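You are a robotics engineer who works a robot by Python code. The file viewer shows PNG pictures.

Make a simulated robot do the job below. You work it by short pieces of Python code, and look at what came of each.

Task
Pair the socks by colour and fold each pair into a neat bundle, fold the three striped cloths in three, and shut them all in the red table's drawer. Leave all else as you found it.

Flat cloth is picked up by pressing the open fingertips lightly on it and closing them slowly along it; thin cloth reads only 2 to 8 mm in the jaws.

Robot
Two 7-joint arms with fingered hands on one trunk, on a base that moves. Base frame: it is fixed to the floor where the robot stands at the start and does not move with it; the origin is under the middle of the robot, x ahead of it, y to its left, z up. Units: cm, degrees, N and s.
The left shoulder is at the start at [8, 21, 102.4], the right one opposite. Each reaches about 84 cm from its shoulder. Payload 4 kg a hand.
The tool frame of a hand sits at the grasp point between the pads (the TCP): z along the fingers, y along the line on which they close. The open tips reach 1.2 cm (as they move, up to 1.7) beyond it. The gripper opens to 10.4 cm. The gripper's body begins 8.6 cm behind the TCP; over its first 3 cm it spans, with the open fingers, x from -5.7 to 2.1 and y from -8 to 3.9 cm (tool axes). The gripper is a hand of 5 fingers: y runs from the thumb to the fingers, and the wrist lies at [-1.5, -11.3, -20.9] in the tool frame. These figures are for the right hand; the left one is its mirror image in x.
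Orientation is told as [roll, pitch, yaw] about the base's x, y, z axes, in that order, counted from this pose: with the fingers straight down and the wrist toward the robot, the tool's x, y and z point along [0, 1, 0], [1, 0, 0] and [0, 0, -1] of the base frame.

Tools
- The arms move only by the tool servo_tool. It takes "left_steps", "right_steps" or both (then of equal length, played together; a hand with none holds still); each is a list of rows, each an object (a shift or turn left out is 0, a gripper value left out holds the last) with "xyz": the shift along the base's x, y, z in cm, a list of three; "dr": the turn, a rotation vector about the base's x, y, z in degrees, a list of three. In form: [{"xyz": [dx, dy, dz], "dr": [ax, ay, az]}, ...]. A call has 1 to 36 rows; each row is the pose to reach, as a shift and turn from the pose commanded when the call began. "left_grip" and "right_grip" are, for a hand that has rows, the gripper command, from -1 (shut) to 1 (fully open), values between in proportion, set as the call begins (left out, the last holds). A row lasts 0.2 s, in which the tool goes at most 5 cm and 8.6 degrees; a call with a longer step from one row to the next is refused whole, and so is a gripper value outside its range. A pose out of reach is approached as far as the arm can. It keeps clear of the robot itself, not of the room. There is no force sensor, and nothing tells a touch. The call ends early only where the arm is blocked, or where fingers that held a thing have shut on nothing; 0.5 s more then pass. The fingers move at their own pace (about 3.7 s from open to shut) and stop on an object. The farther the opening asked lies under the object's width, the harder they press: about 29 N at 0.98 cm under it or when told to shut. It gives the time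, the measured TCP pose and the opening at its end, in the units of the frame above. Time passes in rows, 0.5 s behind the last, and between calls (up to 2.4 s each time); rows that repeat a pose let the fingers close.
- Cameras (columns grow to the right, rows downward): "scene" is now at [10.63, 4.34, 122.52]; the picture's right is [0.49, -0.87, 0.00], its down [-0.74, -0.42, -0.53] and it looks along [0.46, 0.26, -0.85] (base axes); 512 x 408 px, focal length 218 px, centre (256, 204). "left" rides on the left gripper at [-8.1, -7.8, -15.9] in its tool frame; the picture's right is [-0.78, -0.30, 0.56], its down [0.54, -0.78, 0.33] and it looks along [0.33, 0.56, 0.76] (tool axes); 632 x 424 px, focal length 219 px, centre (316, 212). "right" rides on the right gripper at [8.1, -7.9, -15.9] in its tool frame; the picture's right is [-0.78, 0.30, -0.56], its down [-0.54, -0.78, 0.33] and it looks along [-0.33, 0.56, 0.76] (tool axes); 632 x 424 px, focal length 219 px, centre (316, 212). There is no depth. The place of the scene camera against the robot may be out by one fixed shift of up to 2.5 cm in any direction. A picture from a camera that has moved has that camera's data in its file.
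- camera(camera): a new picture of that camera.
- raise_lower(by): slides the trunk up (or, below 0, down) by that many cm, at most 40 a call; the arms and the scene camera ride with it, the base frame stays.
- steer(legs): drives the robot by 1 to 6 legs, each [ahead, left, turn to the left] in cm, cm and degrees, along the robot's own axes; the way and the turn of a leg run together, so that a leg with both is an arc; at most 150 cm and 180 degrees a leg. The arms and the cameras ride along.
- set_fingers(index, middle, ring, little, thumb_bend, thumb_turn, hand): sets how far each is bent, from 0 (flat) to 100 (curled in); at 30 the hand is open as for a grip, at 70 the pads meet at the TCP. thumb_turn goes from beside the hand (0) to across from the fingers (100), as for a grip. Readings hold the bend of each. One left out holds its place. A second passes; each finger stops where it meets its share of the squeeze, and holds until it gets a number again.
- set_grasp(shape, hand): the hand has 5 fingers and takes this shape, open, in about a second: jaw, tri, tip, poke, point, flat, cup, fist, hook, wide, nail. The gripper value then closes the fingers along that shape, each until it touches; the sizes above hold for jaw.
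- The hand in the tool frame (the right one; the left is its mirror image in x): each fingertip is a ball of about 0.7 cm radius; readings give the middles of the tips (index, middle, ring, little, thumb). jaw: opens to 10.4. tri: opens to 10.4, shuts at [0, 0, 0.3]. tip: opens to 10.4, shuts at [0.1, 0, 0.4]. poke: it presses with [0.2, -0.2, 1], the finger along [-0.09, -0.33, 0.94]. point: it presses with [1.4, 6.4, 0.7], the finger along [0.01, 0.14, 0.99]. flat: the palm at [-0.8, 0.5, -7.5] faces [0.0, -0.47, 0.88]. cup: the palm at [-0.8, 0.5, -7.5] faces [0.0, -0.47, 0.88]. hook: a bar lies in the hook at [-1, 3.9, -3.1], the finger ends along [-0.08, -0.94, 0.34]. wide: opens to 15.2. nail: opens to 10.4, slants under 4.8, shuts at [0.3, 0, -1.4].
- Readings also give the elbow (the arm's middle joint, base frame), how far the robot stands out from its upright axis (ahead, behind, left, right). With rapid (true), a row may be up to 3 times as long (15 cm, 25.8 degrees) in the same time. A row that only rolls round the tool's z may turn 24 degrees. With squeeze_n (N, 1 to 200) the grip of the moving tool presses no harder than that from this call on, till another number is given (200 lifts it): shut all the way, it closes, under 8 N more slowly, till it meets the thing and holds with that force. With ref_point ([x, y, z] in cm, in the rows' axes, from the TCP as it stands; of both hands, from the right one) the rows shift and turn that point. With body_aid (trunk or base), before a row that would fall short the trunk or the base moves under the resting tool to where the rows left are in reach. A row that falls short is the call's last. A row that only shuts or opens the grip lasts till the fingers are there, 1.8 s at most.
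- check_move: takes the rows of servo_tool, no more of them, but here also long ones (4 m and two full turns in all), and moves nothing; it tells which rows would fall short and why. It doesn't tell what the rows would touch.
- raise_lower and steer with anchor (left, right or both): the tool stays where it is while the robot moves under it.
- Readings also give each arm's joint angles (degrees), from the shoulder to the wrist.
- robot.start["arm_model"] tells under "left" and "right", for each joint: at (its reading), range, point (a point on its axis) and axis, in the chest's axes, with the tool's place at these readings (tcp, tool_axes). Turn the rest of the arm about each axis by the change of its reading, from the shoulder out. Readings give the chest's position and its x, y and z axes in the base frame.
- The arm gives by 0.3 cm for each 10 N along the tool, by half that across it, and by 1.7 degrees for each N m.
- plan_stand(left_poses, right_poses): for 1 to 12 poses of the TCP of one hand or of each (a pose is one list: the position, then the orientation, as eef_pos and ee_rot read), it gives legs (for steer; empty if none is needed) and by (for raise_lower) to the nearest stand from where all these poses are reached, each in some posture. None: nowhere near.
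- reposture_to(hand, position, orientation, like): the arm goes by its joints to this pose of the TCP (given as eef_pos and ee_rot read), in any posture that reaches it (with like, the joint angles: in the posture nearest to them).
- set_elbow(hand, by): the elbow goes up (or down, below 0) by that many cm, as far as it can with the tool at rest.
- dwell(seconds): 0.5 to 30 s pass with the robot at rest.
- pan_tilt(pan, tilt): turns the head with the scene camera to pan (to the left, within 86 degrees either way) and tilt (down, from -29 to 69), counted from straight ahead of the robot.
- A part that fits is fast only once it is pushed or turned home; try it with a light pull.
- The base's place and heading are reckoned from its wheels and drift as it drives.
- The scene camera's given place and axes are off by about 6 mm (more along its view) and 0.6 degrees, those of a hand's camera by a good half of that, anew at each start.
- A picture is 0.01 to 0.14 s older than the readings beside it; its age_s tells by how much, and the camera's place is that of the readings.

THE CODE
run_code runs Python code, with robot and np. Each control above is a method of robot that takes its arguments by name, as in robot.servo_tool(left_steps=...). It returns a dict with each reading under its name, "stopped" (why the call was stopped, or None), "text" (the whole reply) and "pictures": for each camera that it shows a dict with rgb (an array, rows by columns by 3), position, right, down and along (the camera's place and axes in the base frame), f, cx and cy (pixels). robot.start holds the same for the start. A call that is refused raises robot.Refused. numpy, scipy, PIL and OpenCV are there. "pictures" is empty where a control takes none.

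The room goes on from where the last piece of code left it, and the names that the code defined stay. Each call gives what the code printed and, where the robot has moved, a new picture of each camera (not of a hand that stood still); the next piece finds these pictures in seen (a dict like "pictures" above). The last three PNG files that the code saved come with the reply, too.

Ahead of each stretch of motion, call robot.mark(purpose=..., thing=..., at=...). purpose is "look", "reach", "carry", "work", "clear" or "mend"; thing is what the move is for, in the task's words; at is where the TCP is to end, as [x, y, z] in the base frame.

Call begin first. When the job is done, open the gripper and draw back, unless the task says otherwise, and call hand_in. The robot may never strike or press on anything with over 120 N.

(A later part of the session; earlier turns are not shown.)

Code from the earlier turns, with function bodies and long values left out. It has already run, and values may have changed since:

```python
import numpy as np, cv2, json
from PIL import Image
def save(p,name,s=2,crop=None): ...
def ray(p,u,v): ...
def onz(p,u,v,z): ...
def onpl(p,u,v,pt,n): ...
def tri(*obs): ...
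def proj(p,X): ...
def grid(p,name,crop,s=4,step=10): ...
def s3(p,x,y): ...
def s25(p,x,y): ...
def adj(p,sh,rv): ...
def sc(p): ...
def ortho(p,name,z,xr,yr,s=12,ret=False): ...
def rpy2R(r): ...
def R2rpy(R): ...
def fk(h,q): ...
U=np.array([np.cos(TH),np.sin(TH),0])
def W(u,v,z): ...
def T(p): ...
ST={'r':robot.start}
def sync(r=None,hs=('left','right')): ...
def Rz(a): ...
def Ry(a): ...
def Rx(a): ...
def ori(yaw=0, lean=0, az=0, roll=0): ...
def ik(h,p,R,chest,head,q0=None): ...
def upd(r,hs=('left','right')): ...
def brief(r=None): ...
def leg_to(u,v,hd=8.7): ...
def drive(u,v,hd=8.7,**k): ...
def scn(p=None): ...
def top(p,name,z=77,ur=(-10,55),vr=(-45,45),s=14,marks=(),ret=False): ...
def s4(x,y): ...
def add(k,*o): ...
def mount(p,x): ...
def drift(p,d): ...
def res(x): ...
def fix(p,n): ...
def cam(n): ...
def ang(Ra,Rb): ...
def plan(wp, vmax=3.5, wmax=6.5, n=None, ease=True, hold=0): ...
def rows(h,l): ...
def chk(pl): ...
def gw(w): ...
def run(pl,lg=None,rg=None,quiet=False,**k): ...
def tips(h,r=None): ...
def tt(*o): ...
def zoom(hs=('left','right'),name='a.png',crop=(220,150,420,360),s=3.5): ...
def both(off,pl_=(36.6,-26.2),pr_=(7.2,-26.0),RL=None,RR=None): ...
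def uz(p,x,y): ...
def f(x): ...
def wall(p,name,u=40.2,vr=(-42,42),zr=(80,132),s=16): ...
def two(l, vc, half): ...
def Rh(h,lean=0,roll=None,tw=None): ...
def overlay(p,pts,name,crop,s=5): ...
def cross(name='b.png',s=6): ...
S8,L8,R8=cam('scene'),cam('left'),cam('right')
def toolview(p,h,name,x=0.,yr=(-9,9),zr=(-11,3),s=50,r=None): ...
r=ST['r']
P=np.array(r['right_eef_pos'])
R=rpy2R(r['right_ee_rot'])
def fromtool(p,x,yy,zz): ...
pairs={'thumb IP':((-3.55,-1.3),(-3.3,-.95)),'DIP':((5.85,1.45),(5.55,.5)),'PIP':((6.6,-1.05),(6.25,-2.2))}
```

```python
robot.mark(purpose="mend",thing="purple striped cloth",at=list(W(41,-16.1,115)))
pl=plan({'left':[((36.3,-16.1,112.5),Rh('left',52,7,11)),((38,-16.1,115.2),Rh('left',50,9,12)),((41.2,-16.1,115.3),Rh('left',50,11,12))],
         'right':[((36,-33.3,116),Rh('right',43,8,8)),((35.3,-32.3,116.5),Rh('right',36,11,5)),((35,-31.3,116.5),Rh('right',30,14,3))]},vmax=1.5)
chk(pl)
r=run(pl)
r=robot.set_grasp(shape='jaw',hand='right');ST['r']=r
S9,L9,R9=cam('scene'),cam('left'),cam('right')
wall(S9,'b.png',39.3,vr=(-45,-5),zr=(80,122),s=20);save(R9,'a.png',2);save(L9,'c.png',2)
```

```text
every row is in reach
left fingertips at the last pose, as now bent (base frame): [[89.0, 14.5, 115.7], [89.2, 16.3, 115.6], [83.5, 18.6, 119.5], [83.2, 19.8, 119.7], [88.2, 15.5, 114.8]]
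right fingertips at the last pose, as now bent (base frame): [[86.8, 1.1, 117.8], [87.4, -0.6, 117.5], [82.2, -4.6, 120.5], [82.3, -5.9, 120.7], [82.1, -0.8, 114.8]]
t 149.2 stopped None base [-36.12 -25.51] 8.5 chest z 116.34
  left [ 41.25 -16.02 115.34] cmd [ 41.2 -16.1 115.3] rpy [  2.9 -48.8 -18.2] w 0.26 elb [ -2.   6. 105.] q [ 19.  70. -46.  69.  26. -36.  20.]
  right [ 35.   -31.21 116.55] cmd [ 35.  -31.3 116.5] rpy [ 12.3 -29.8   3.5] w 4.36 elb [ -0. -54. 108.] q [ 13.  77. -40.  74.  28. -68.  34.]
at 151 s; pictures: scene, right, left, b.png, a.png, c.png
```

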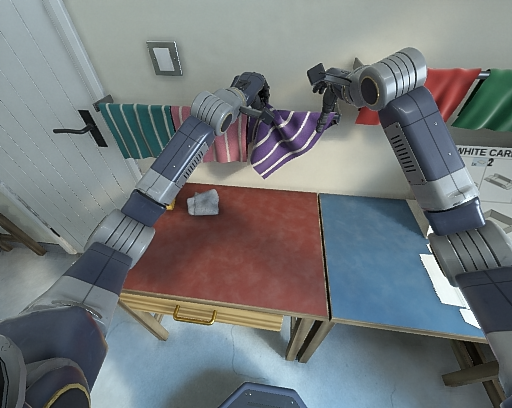

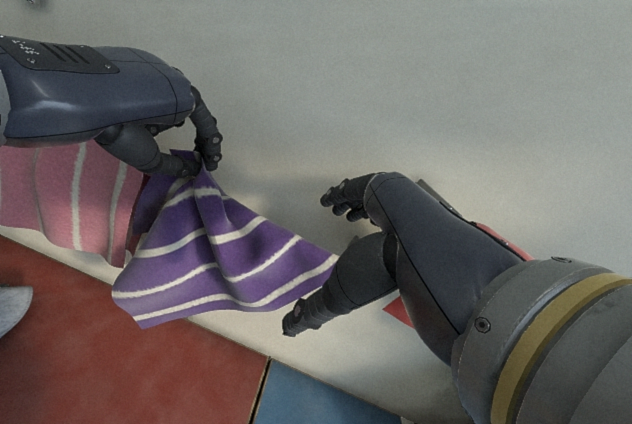

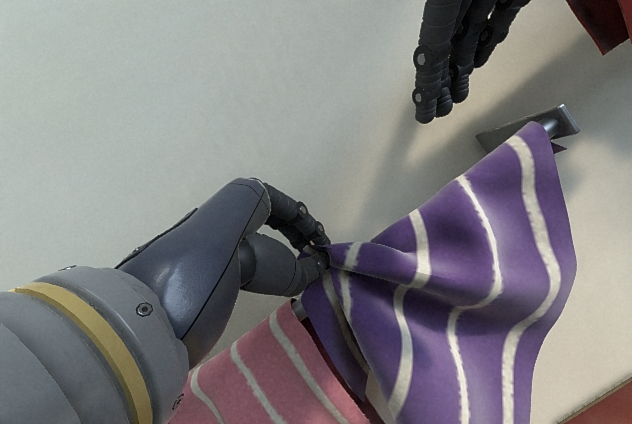

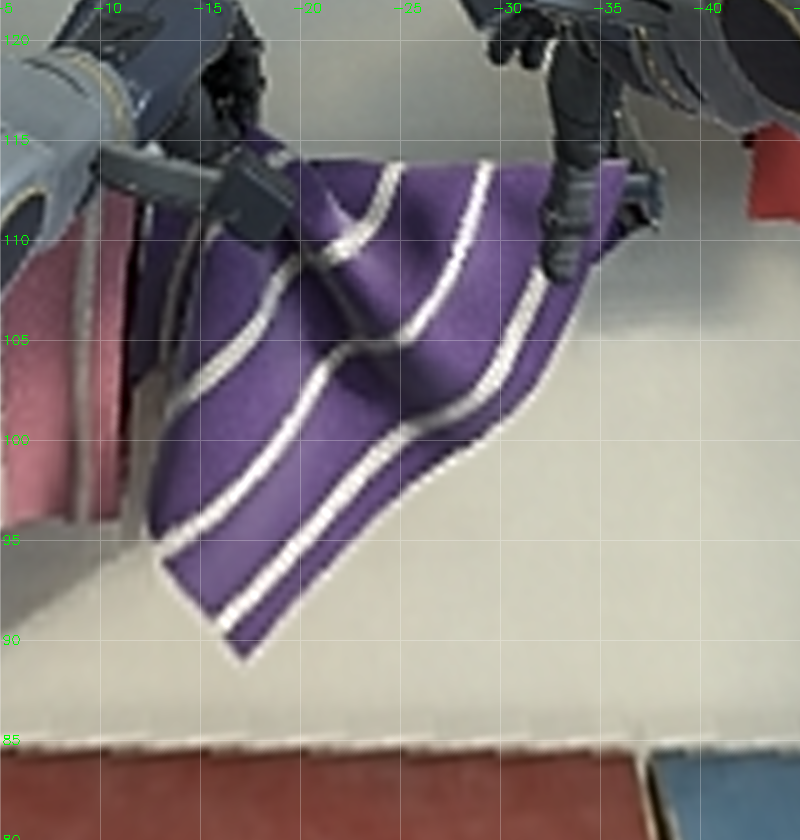

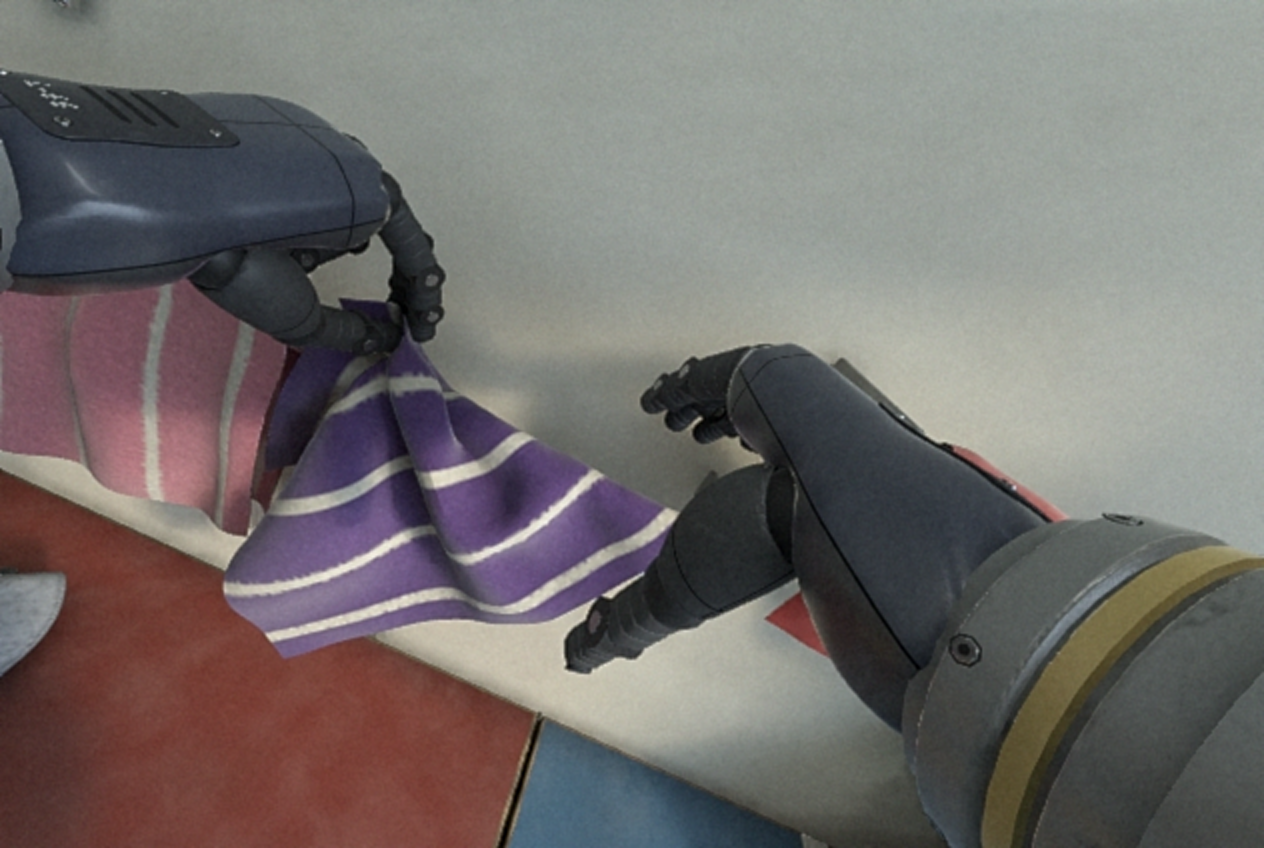

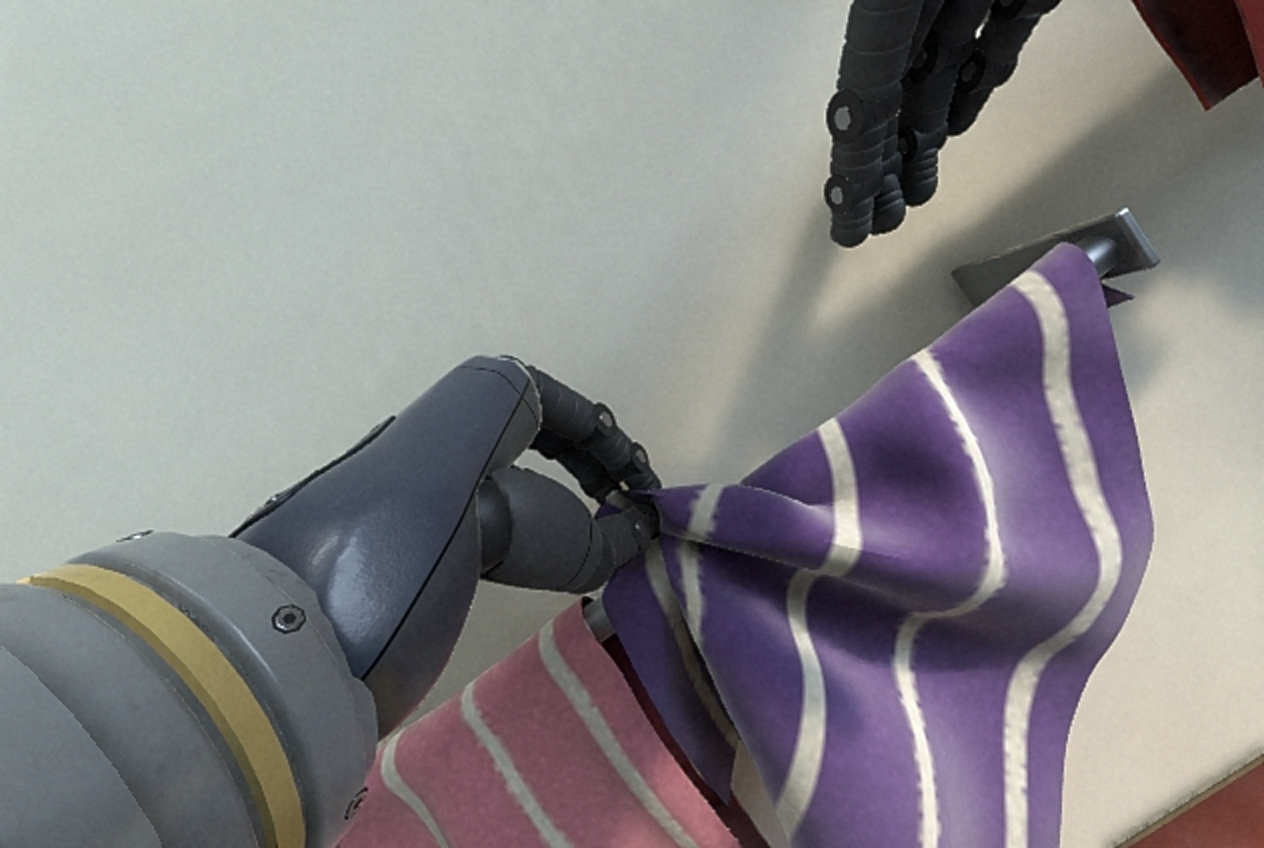

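```python
grid(R9,'a.png',(305,165,395,235),12);grid(L9,'b.png',(400,0,510,135),8)
print(ST['r']['right_fingertips'])
```

```text
[[0.68, 5.82, 0.38], [-1.05, 5.95, 0.39], [-2.68, 5.06, 0.24], [-4.43, 4.83, -1.37], [-0.05, -5.89, 0.14]]
at 151 s; pictures: a.png, b.png
```

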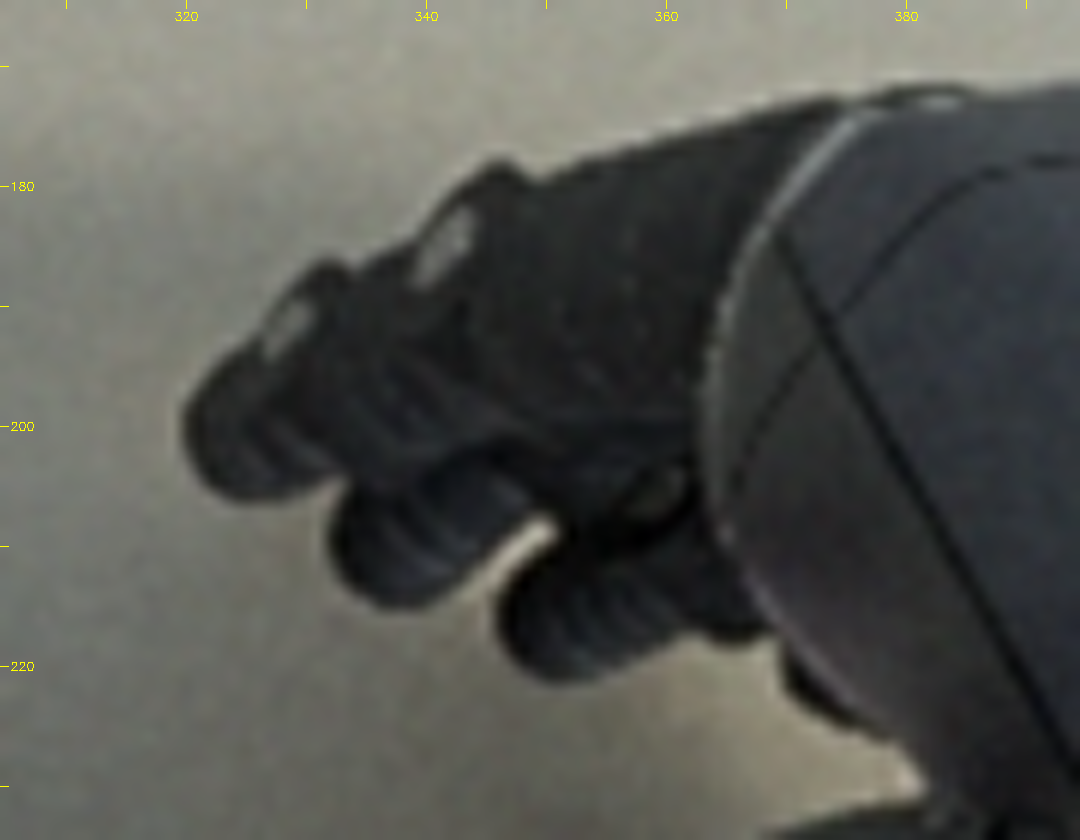

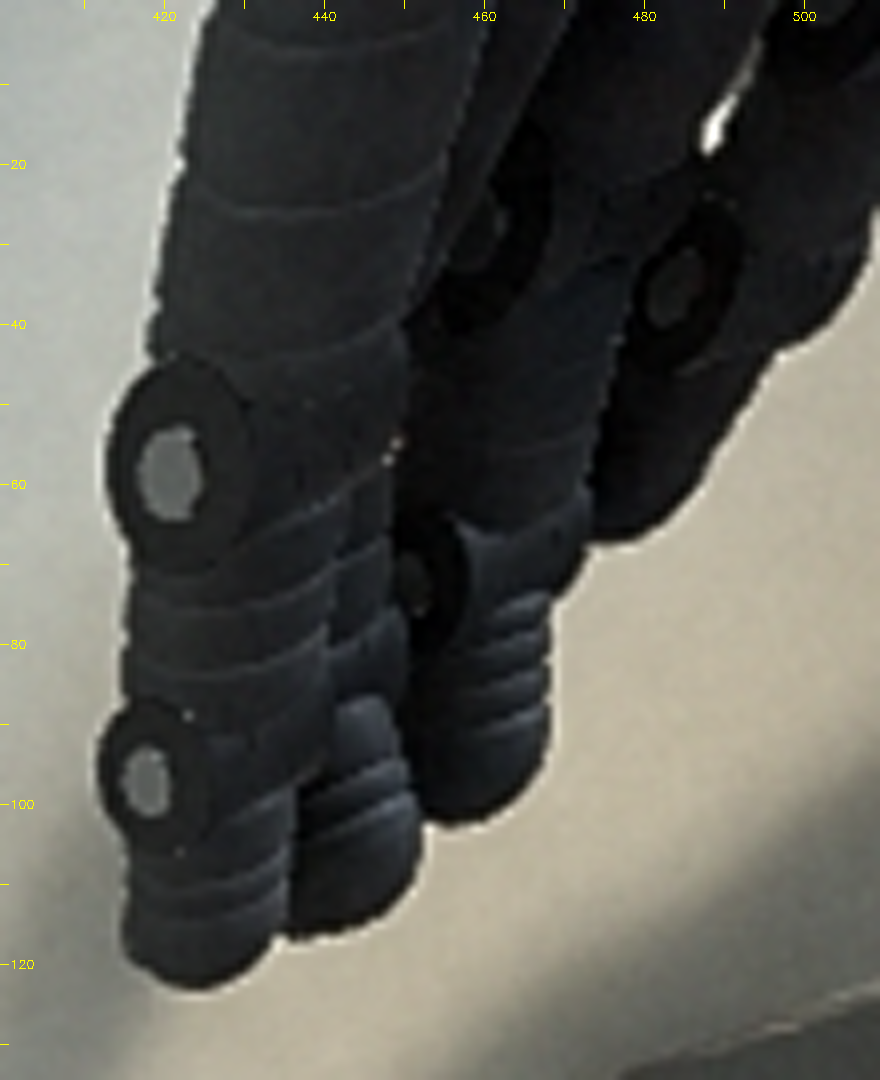

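```python
r=ST['r'];P=np.array(r['right_eef_pos']);R=rpy2R(r['right_ee_rot'])
for k,(a,b) in {'PIP':((341.7,185),(420.7,58.5)),'DIP':((328.4,191.6),(417.7,97.3)),'tip':((325.7,200),(424,114))}.items():
    x,e=tri((R9,*a),(L9,*b));print(k,R.T@(x-P),e)
print('back corner',tt((L9,567,149),(S9,336,123)) )
grid(S9,'a.png',(300,95,350,145),16)
```

```text
PIP [ 1.62  5.29 -3.43] [0.04, 0.04]
DIP [ 1.45  6.   -0.95] [0.04, 0.04]
tip [0.7  6.27 0.59] [0.06, 0.06]
back corner (array([ 40.71, -37.72, 110.11]), [0.14, 0.14])
at 151 s; pictures: a.png
```

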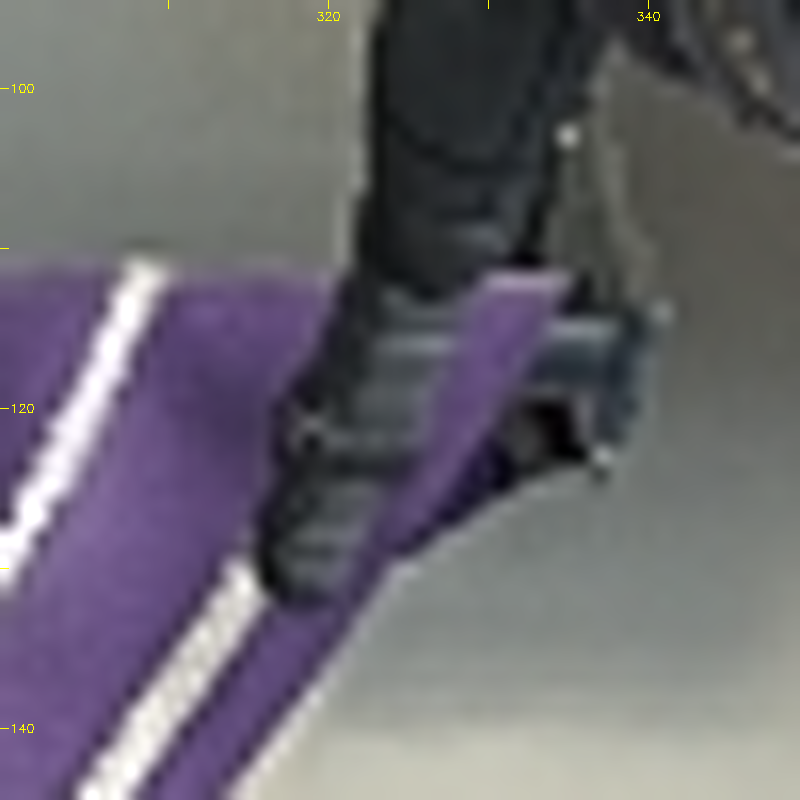

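```python
BAR=[40.4,112.4]
def barpose(h,v,yb,zb,R,bar=None):
    bar=bar or BAR
    return (tuple(T(W(bar[0],v,bar[1])-R@np.array([0,yb,zb]))),R)
def barin(h,v,bar=None):
    bar=bar or BAR;r=ST['r'];return rpy2R(r[h+'_ee_rot']).T@(W(bar[0],v,bar[1])-np.array(r[h+'_eef_pos']))
Rr=Rh('right',30,14,3)
print(barin('right',-31.3))
pl=plan({'right':[barpose('right',-31.3,3.3,1.8,Rr),barpose('right',-31.3,3.7,0.3,Rr),barpose('right',-31.3,4.7,0.1,Rr)]},vmax=1.3)
r=run(pl,rg=1);print(barin('right',-31.3),r['right_fingertips'],r['right_bend'])
cross()
```

```text
[-1.74  2.64  6.08]
t 153.5 stopped None base [-36.11 -25.51] 8.5 chest z 116.4
  left [ 41.27 -15.99 115.31] cmd [ 41.2 -16.1 115.3] rpy [  2.8 -48.8 -18.1] w 0.26 elb [ -2.   6. 105.] q [ 19.  70. -46.  69.  25. -36.  20.]
  right [ 36.38 -31.47 110.3 ] cmd [ 36.29 -31.57 110.14] rpy [ 12.2 -30.    3.4] w 10.13 elb [ -2. -55. 104.] q [ 14.  69. -43.  74.  24. -60.  34.]
[-0.1   4.54  0.18] [[0.66, 6.18, 0.11], [-1.03, 6.07, 0.41], [-2.77, 6.05, -0.04], [-4.32, 5.72, -1.87], [0.02, -5.88, 0.2]] [29.0, 29.0, 30.0, 30.0, 30.0, 97.0]
at 155 s; pictures: scene, right, b.png
```

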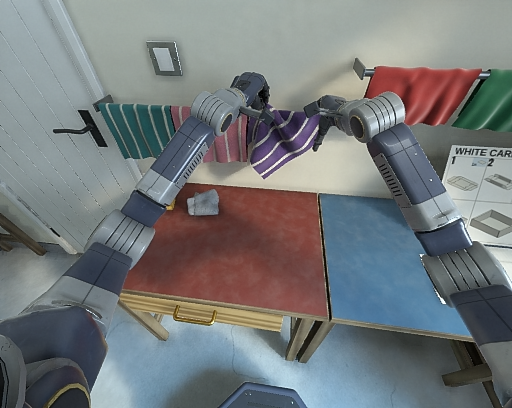

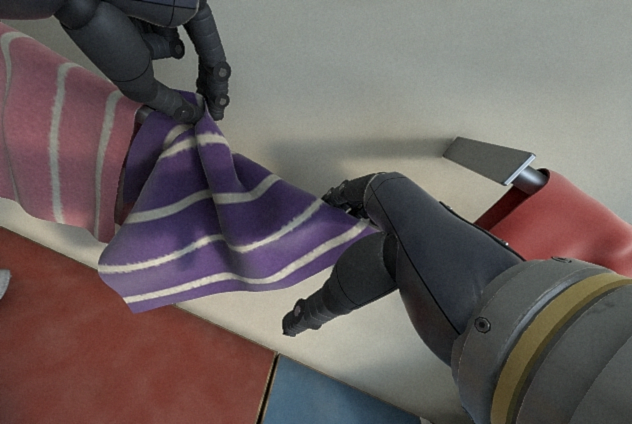

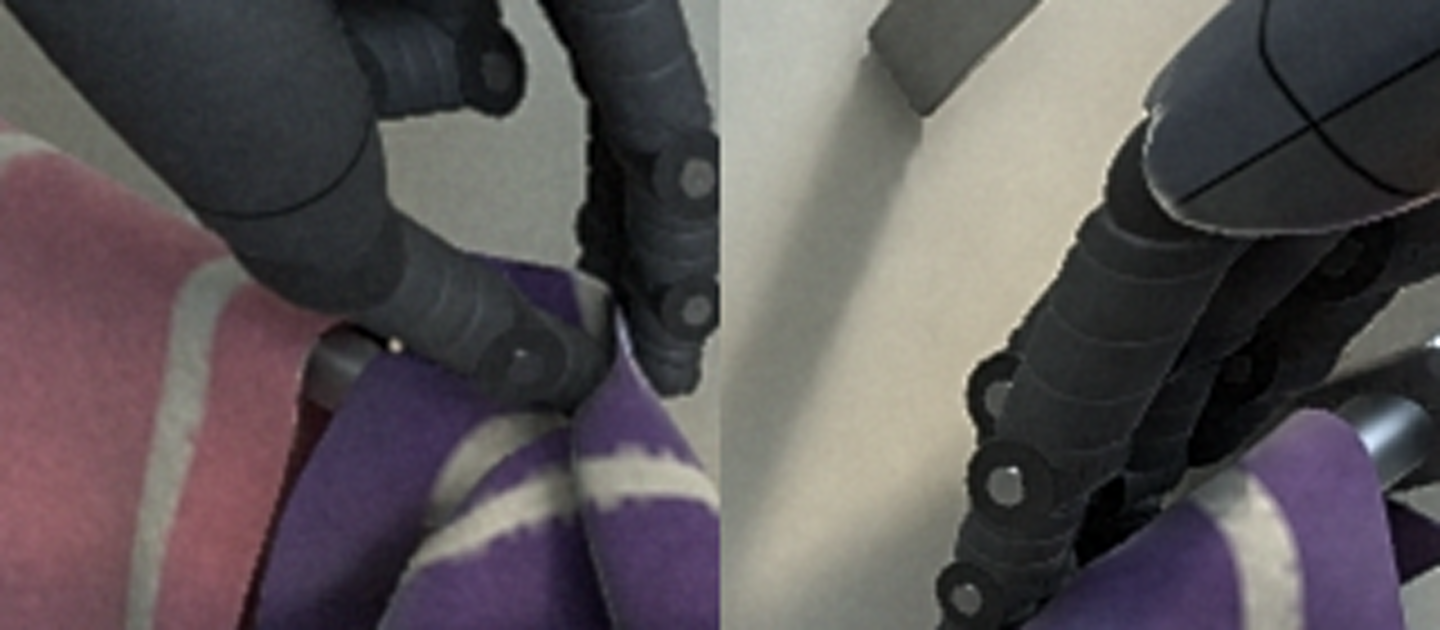

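```python
pl=plan({'right':[barpose('right',-31.3,4.65,-0.9,Rr),barpose('right',-31.3,4.15,-2.7,Rr)]},vmax=.8)
r=run(pl,quiet=True);print(barin('right',-31.3),r['right_fingertips'])
pl=plan({'right':[barpose('right',-31.3,3.4,-3.9,Rr),barpose('right',-31.3,2.85,-4.7,Rr)]},vmax=.8)
r=run(pl);print(barin('right',-31.3),r['right_fingertips'])
S9,L9,R9=cam('scene'),cam('left'),cam('right')
wall(S9,'b.png',39.3,vr=(-45,-5),zr=(80,122),s=20);save(R9,'a.png',2);save(L9,'c.png',2)
```

```text
[-0.12  3.56 -1.95] [[0.53, 5.72, 0.27], [-1.09, 5.91, 0.37], [-2.77, 6.05, -0.04], [-4.32, 5.72, -1.87], [0.02, -5.88, 0.2]]
t 158.5 stopped None base [-36.13 -25.52] 8.5 chest z 116.4
  left [ 41.18 -16.01 115.37] cmd [ 41.2 -16.1 115.3] rpy [  2.9 -48.8 -18.2] w 0.26 elb [ -2.   6. 105.] q [ 19.  70. -46.  69.  25. -36.  20.]
  right [ 40.16 -30.36 107.95] cmd [ 40.16 -30.31 107.  ] rpy [ 11.7 -30.4   3.8] w 10.1 elb [ -1. -53. 105.] q [ 10.  70. -42.  62.  23. -52.  32.]
[-0.17  2.41 -3.86] [[0.61, 4.9, 0.55], [-1.09, 5.91, 0.37], [-2.77, 6.05, -0.04], [-4.32, 5.72, -1.87], [0.02, -5.88, 0.2]]
at 161 s; pictures: scene, right, b.png, a.png, c.png
```

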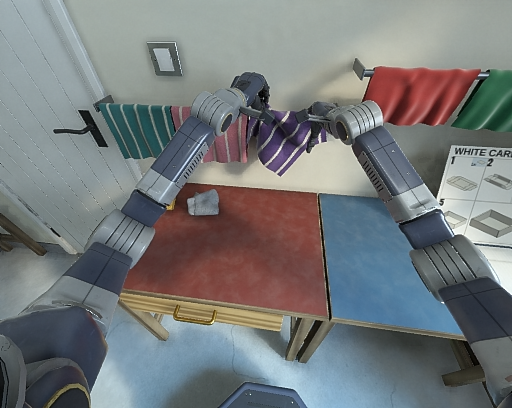

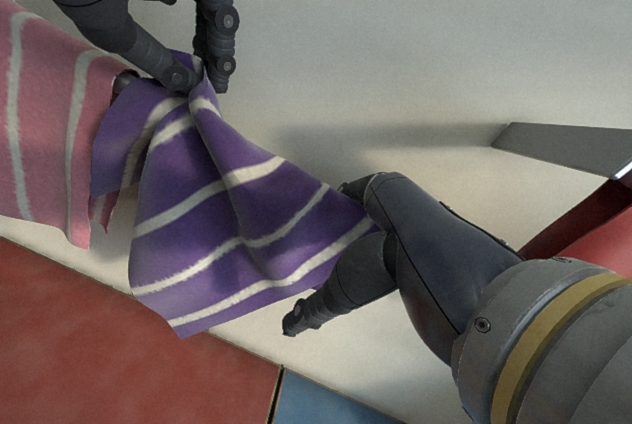

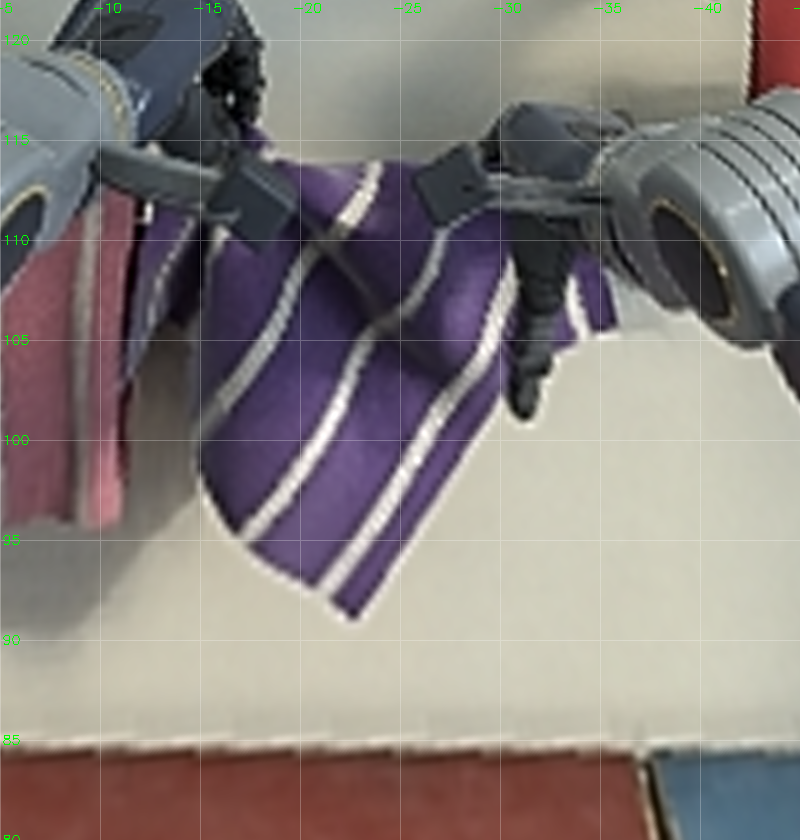

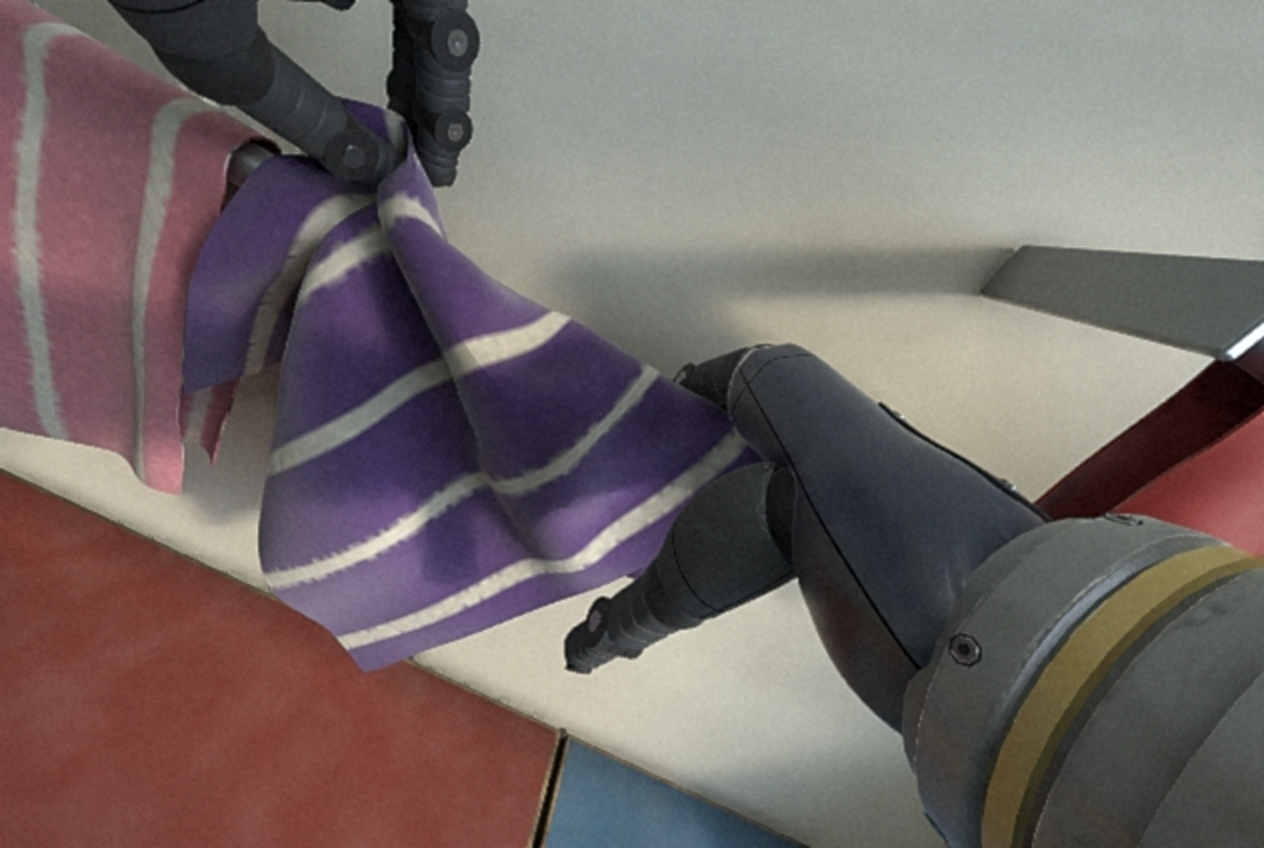

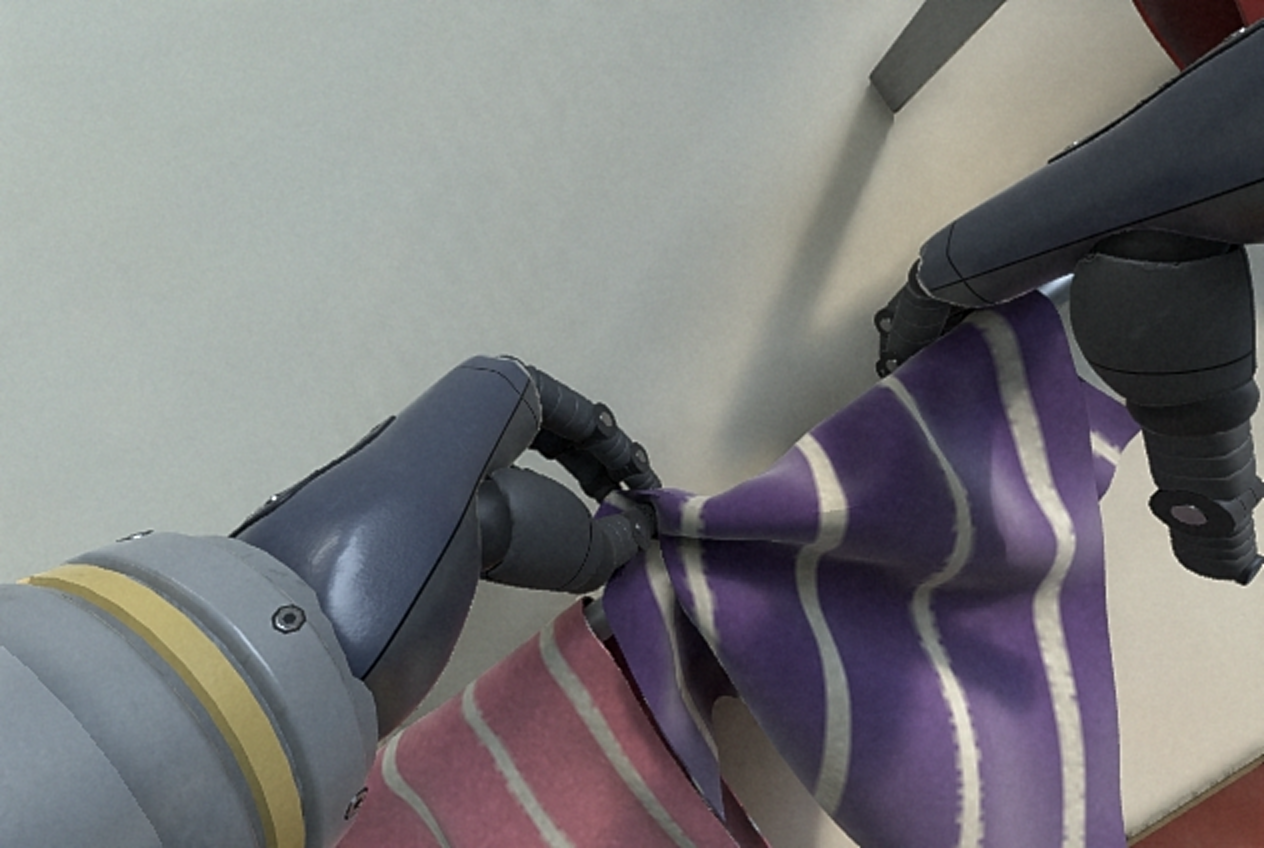

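```python
pl=plan({'right':[barpose('right',-31.3,1.2,-3.8,Rr)]},n=3)
r=run(pl);print(barin('right',-31.3),r['right_fingertips'])
S9,L9,R9=cam('scene'),cam('left'),cam('right')
wall(S9,'b.png',39.3,vr=(-45,-5),zr=(80,122),s=20);save(R9,'a.png',2);save(L9,'c.png',2)
```

```text
t 163.9 stopped None base [-36.13 -25.51] 8.5 chest z 116.4
  left [ 41.22 -15.99 115.37] cmd [ 41.2 -16.1 115.3] rpy [  2.8 -48.8 -18.1] w 0.26 elb [ -2.   6. 105.] q [ 19.  70. -46.  69.  25. -36.  20.]
  right [ 41.09 -30.31 108.66] cmd [ 41.16 -30.44 108.58] rpy [ 12.2 -29.9   3.5] w 10.33 elb [ -0. -52. 106.] q [  9.  72. -42.  59.  25. -52.  31.]
[-0.16  1.22 -3.73] [[0.54, 5.86, 0.27], [-1.09, 5.91, 0.37], [-2.77, 6.05, -0.04], [-4.14, 5.49, -1.78], [0.02, -5.88, 0.2]]
at 165 s; pictures: scene, right, b.png, a.png, c.png
```

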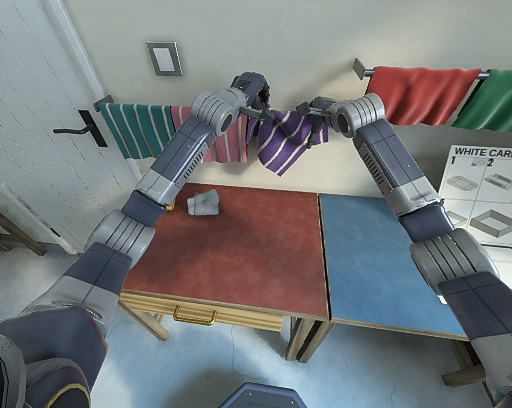

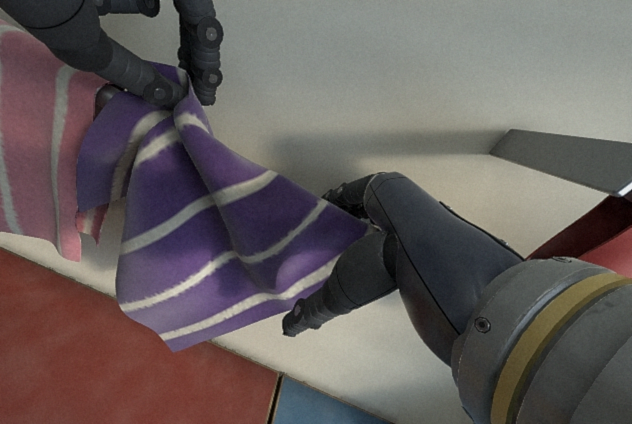

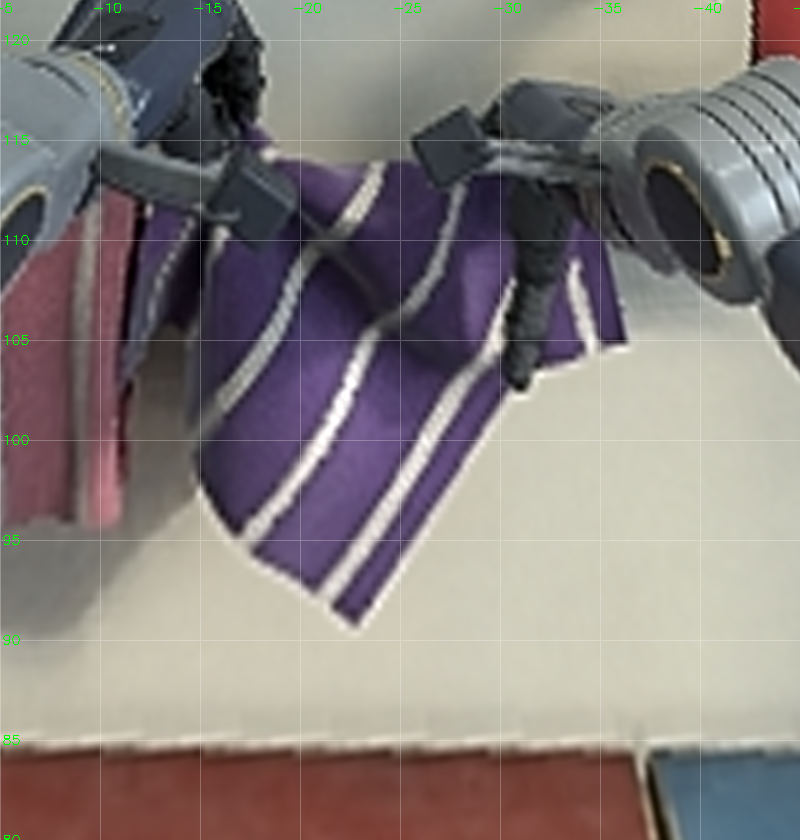

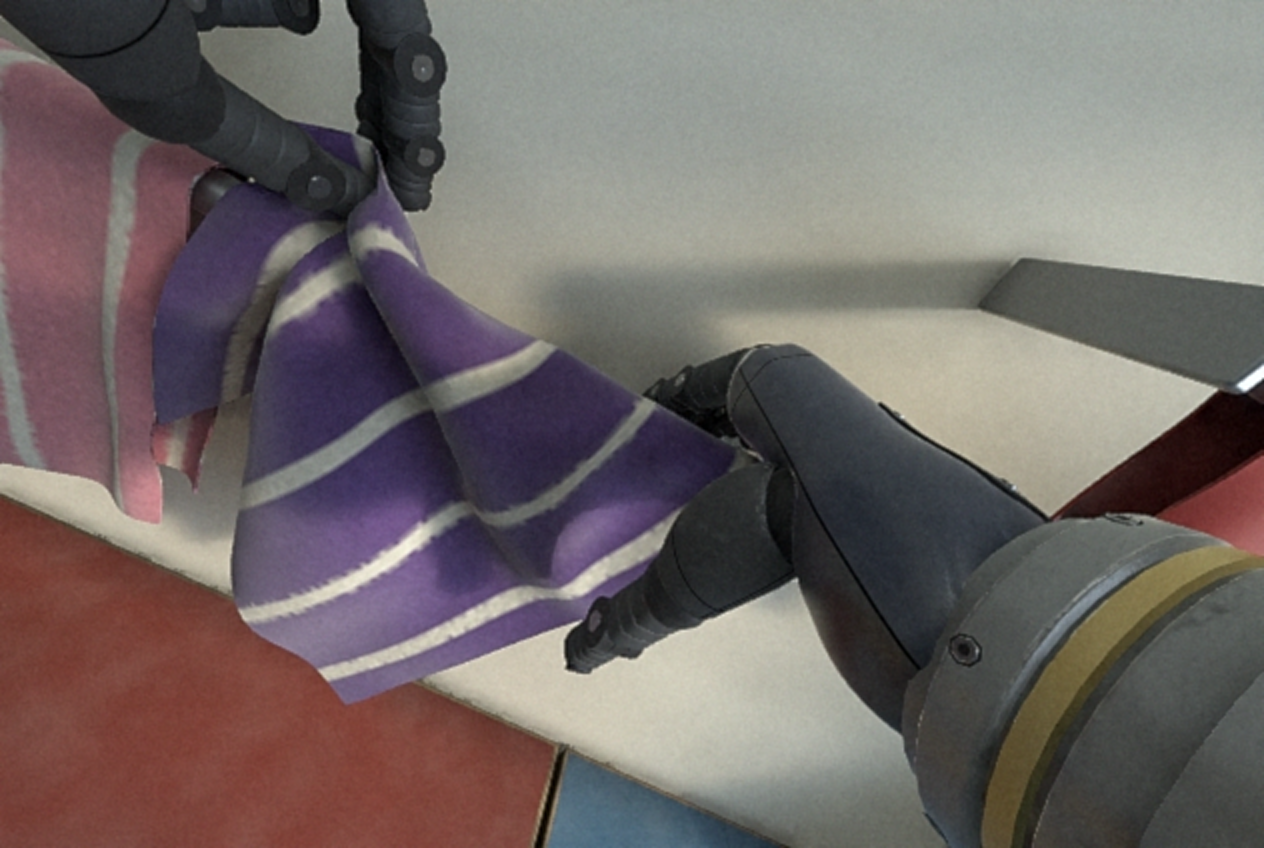

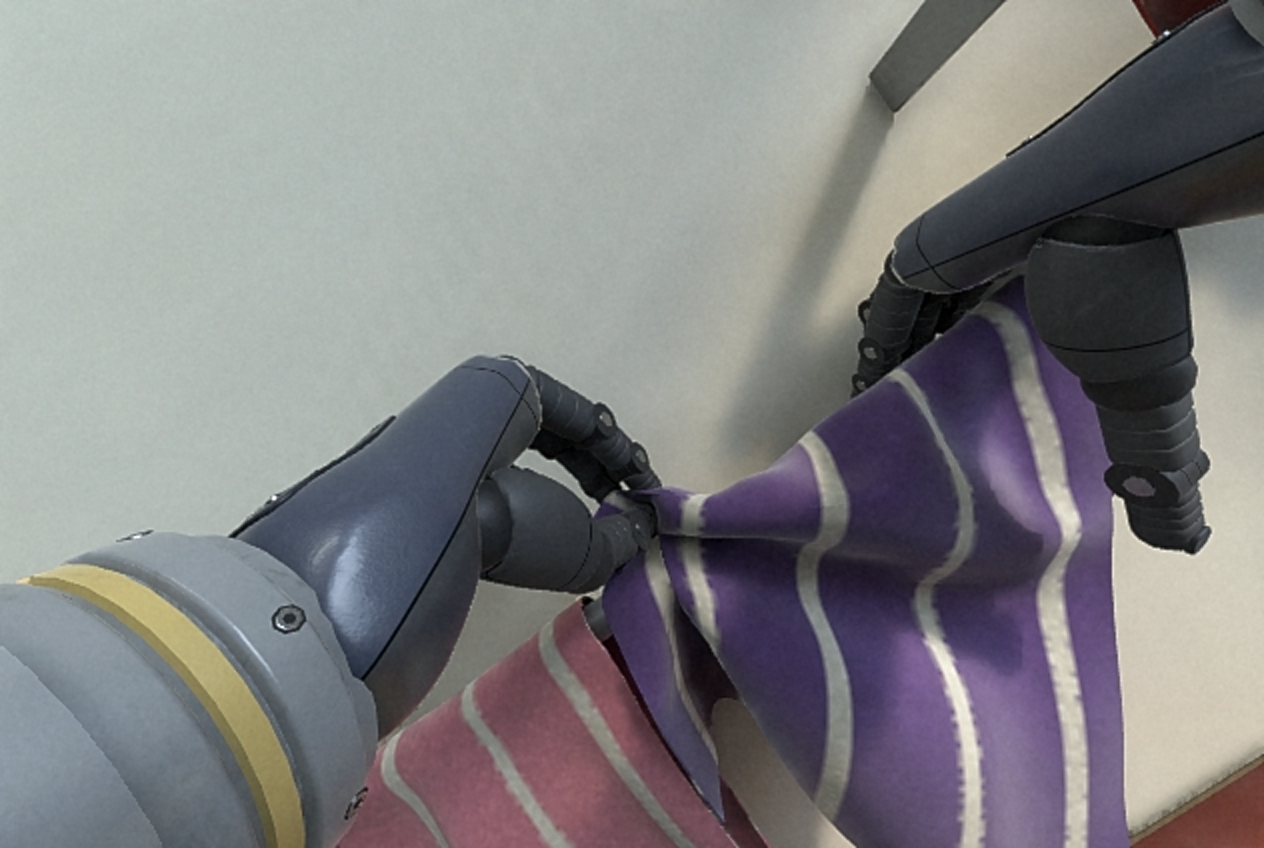

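```python
def wpix(p,v,z,u=39.3): return (p,*proj(p,W(u,v,z)))
print('FL',tt((R9,78,212),(L9,361,409)))
print('FR',tt((R9,172,351),wpix(S9,-22.8,90.5)))
for u in(41.3,42,43):print('BR',T(onpl(*wpix(S9,-36.4,104.8),W(u,0,0),U)))
print('pink back R',tt((R9,97.5,245),wpix(S9,-11.4,97.6)))
grid(R9,'a.png',(50,60,230,280),5)
```

```text
FL (array([ 39.31, -11.21, 102.69]), [0.1, 0.1])
FR (array([ 37.88, -22.78,  91.6 ]), [0.02, 0.02])
BR [ 41.3  -36.83 103.72]
BR [ 42.   -36.97 103.35]
BR [ 43.   -37.19 102.81]
pink back R (array([ 41.54, -10.85,  96.32]), [0.21, 0.21])
at 165 s; pictures: a.png
```

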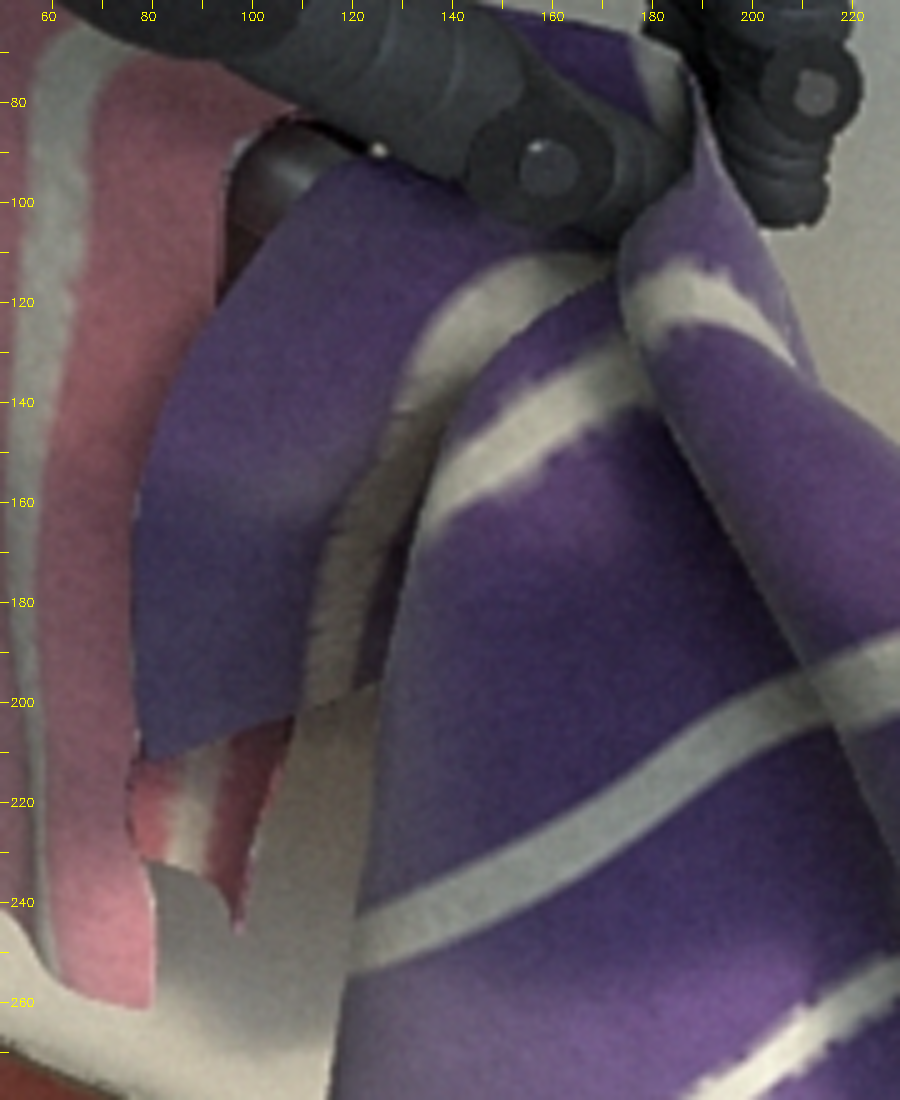

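```python
vR=-30.3
pl=plan({'right':[barpose('right',vR,2.6,-1.8,Rr),barpose('right',vR,3.5,-0.5,Rr),barpose('right',vR,4.35,-0.3,Rr)]},vmax=1.2)
r=run(pl,quiet=True);print(barin('right',vR),r['right_fingertips'])
pl=plan({'right':[barpose('right',vR,4.35,0.1,Rr),barpose('right',vR,0.1,0.3,Rr)]},n=18,ease=False,hold=2)
r=run(pl,rg=-1,squeeze_n=8);print(barin('right',vR),r['right_fingertips'])
S9,L9,R9=cam('scene'),cam('left'),cam('right')
wall(S9,'b.png',39.3,vr=(-45,-5),zr=(80,122),s=20);save(R9,'a.png',2);save(L9,'c.png',2)
```

```text
[-0.12  4.24 -0.14] [[0.67, 6.21, 0.2], [-1.09, 5.91, 0.37], [-2.77, 6.05, -0.04], [-4.3, 5.73, -1.86], [0.02, -5.88, 0.2]]
t 172.7 stopped None base [-36.12 -25.51] 8.5 chest z 116.39
  left [ 41.24 -15.98 115.33] cmd [ 41.2 -16.1 115.3] rpy [  2.8 -48.8 -18.1] w 0.26 elb [ -2.   6. 105.] q [ 19.  70. -46.  69.  25. -36.  20.]
  right [ 40.2  -30.34 112.61] cmd [ 40.17 -30.38 112.6 ] rpy [ 12.1 -29.9   3.7] w 1.06 elb [  0. -52. 108.] q [  9.  76. -41.  60.  27. -56.  30.]
[-0.03  0.07  0.28] [[0.61, 1.74, 0.43], [-1.12, 1.58, 0.49], [-2.83, 1.35, -0.02], [-4.23, 1.29, -1.12], [0.03, -1.53, 0.36]]
at 174 s; pictures: scene, right, b.png, a.png, c.png
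```

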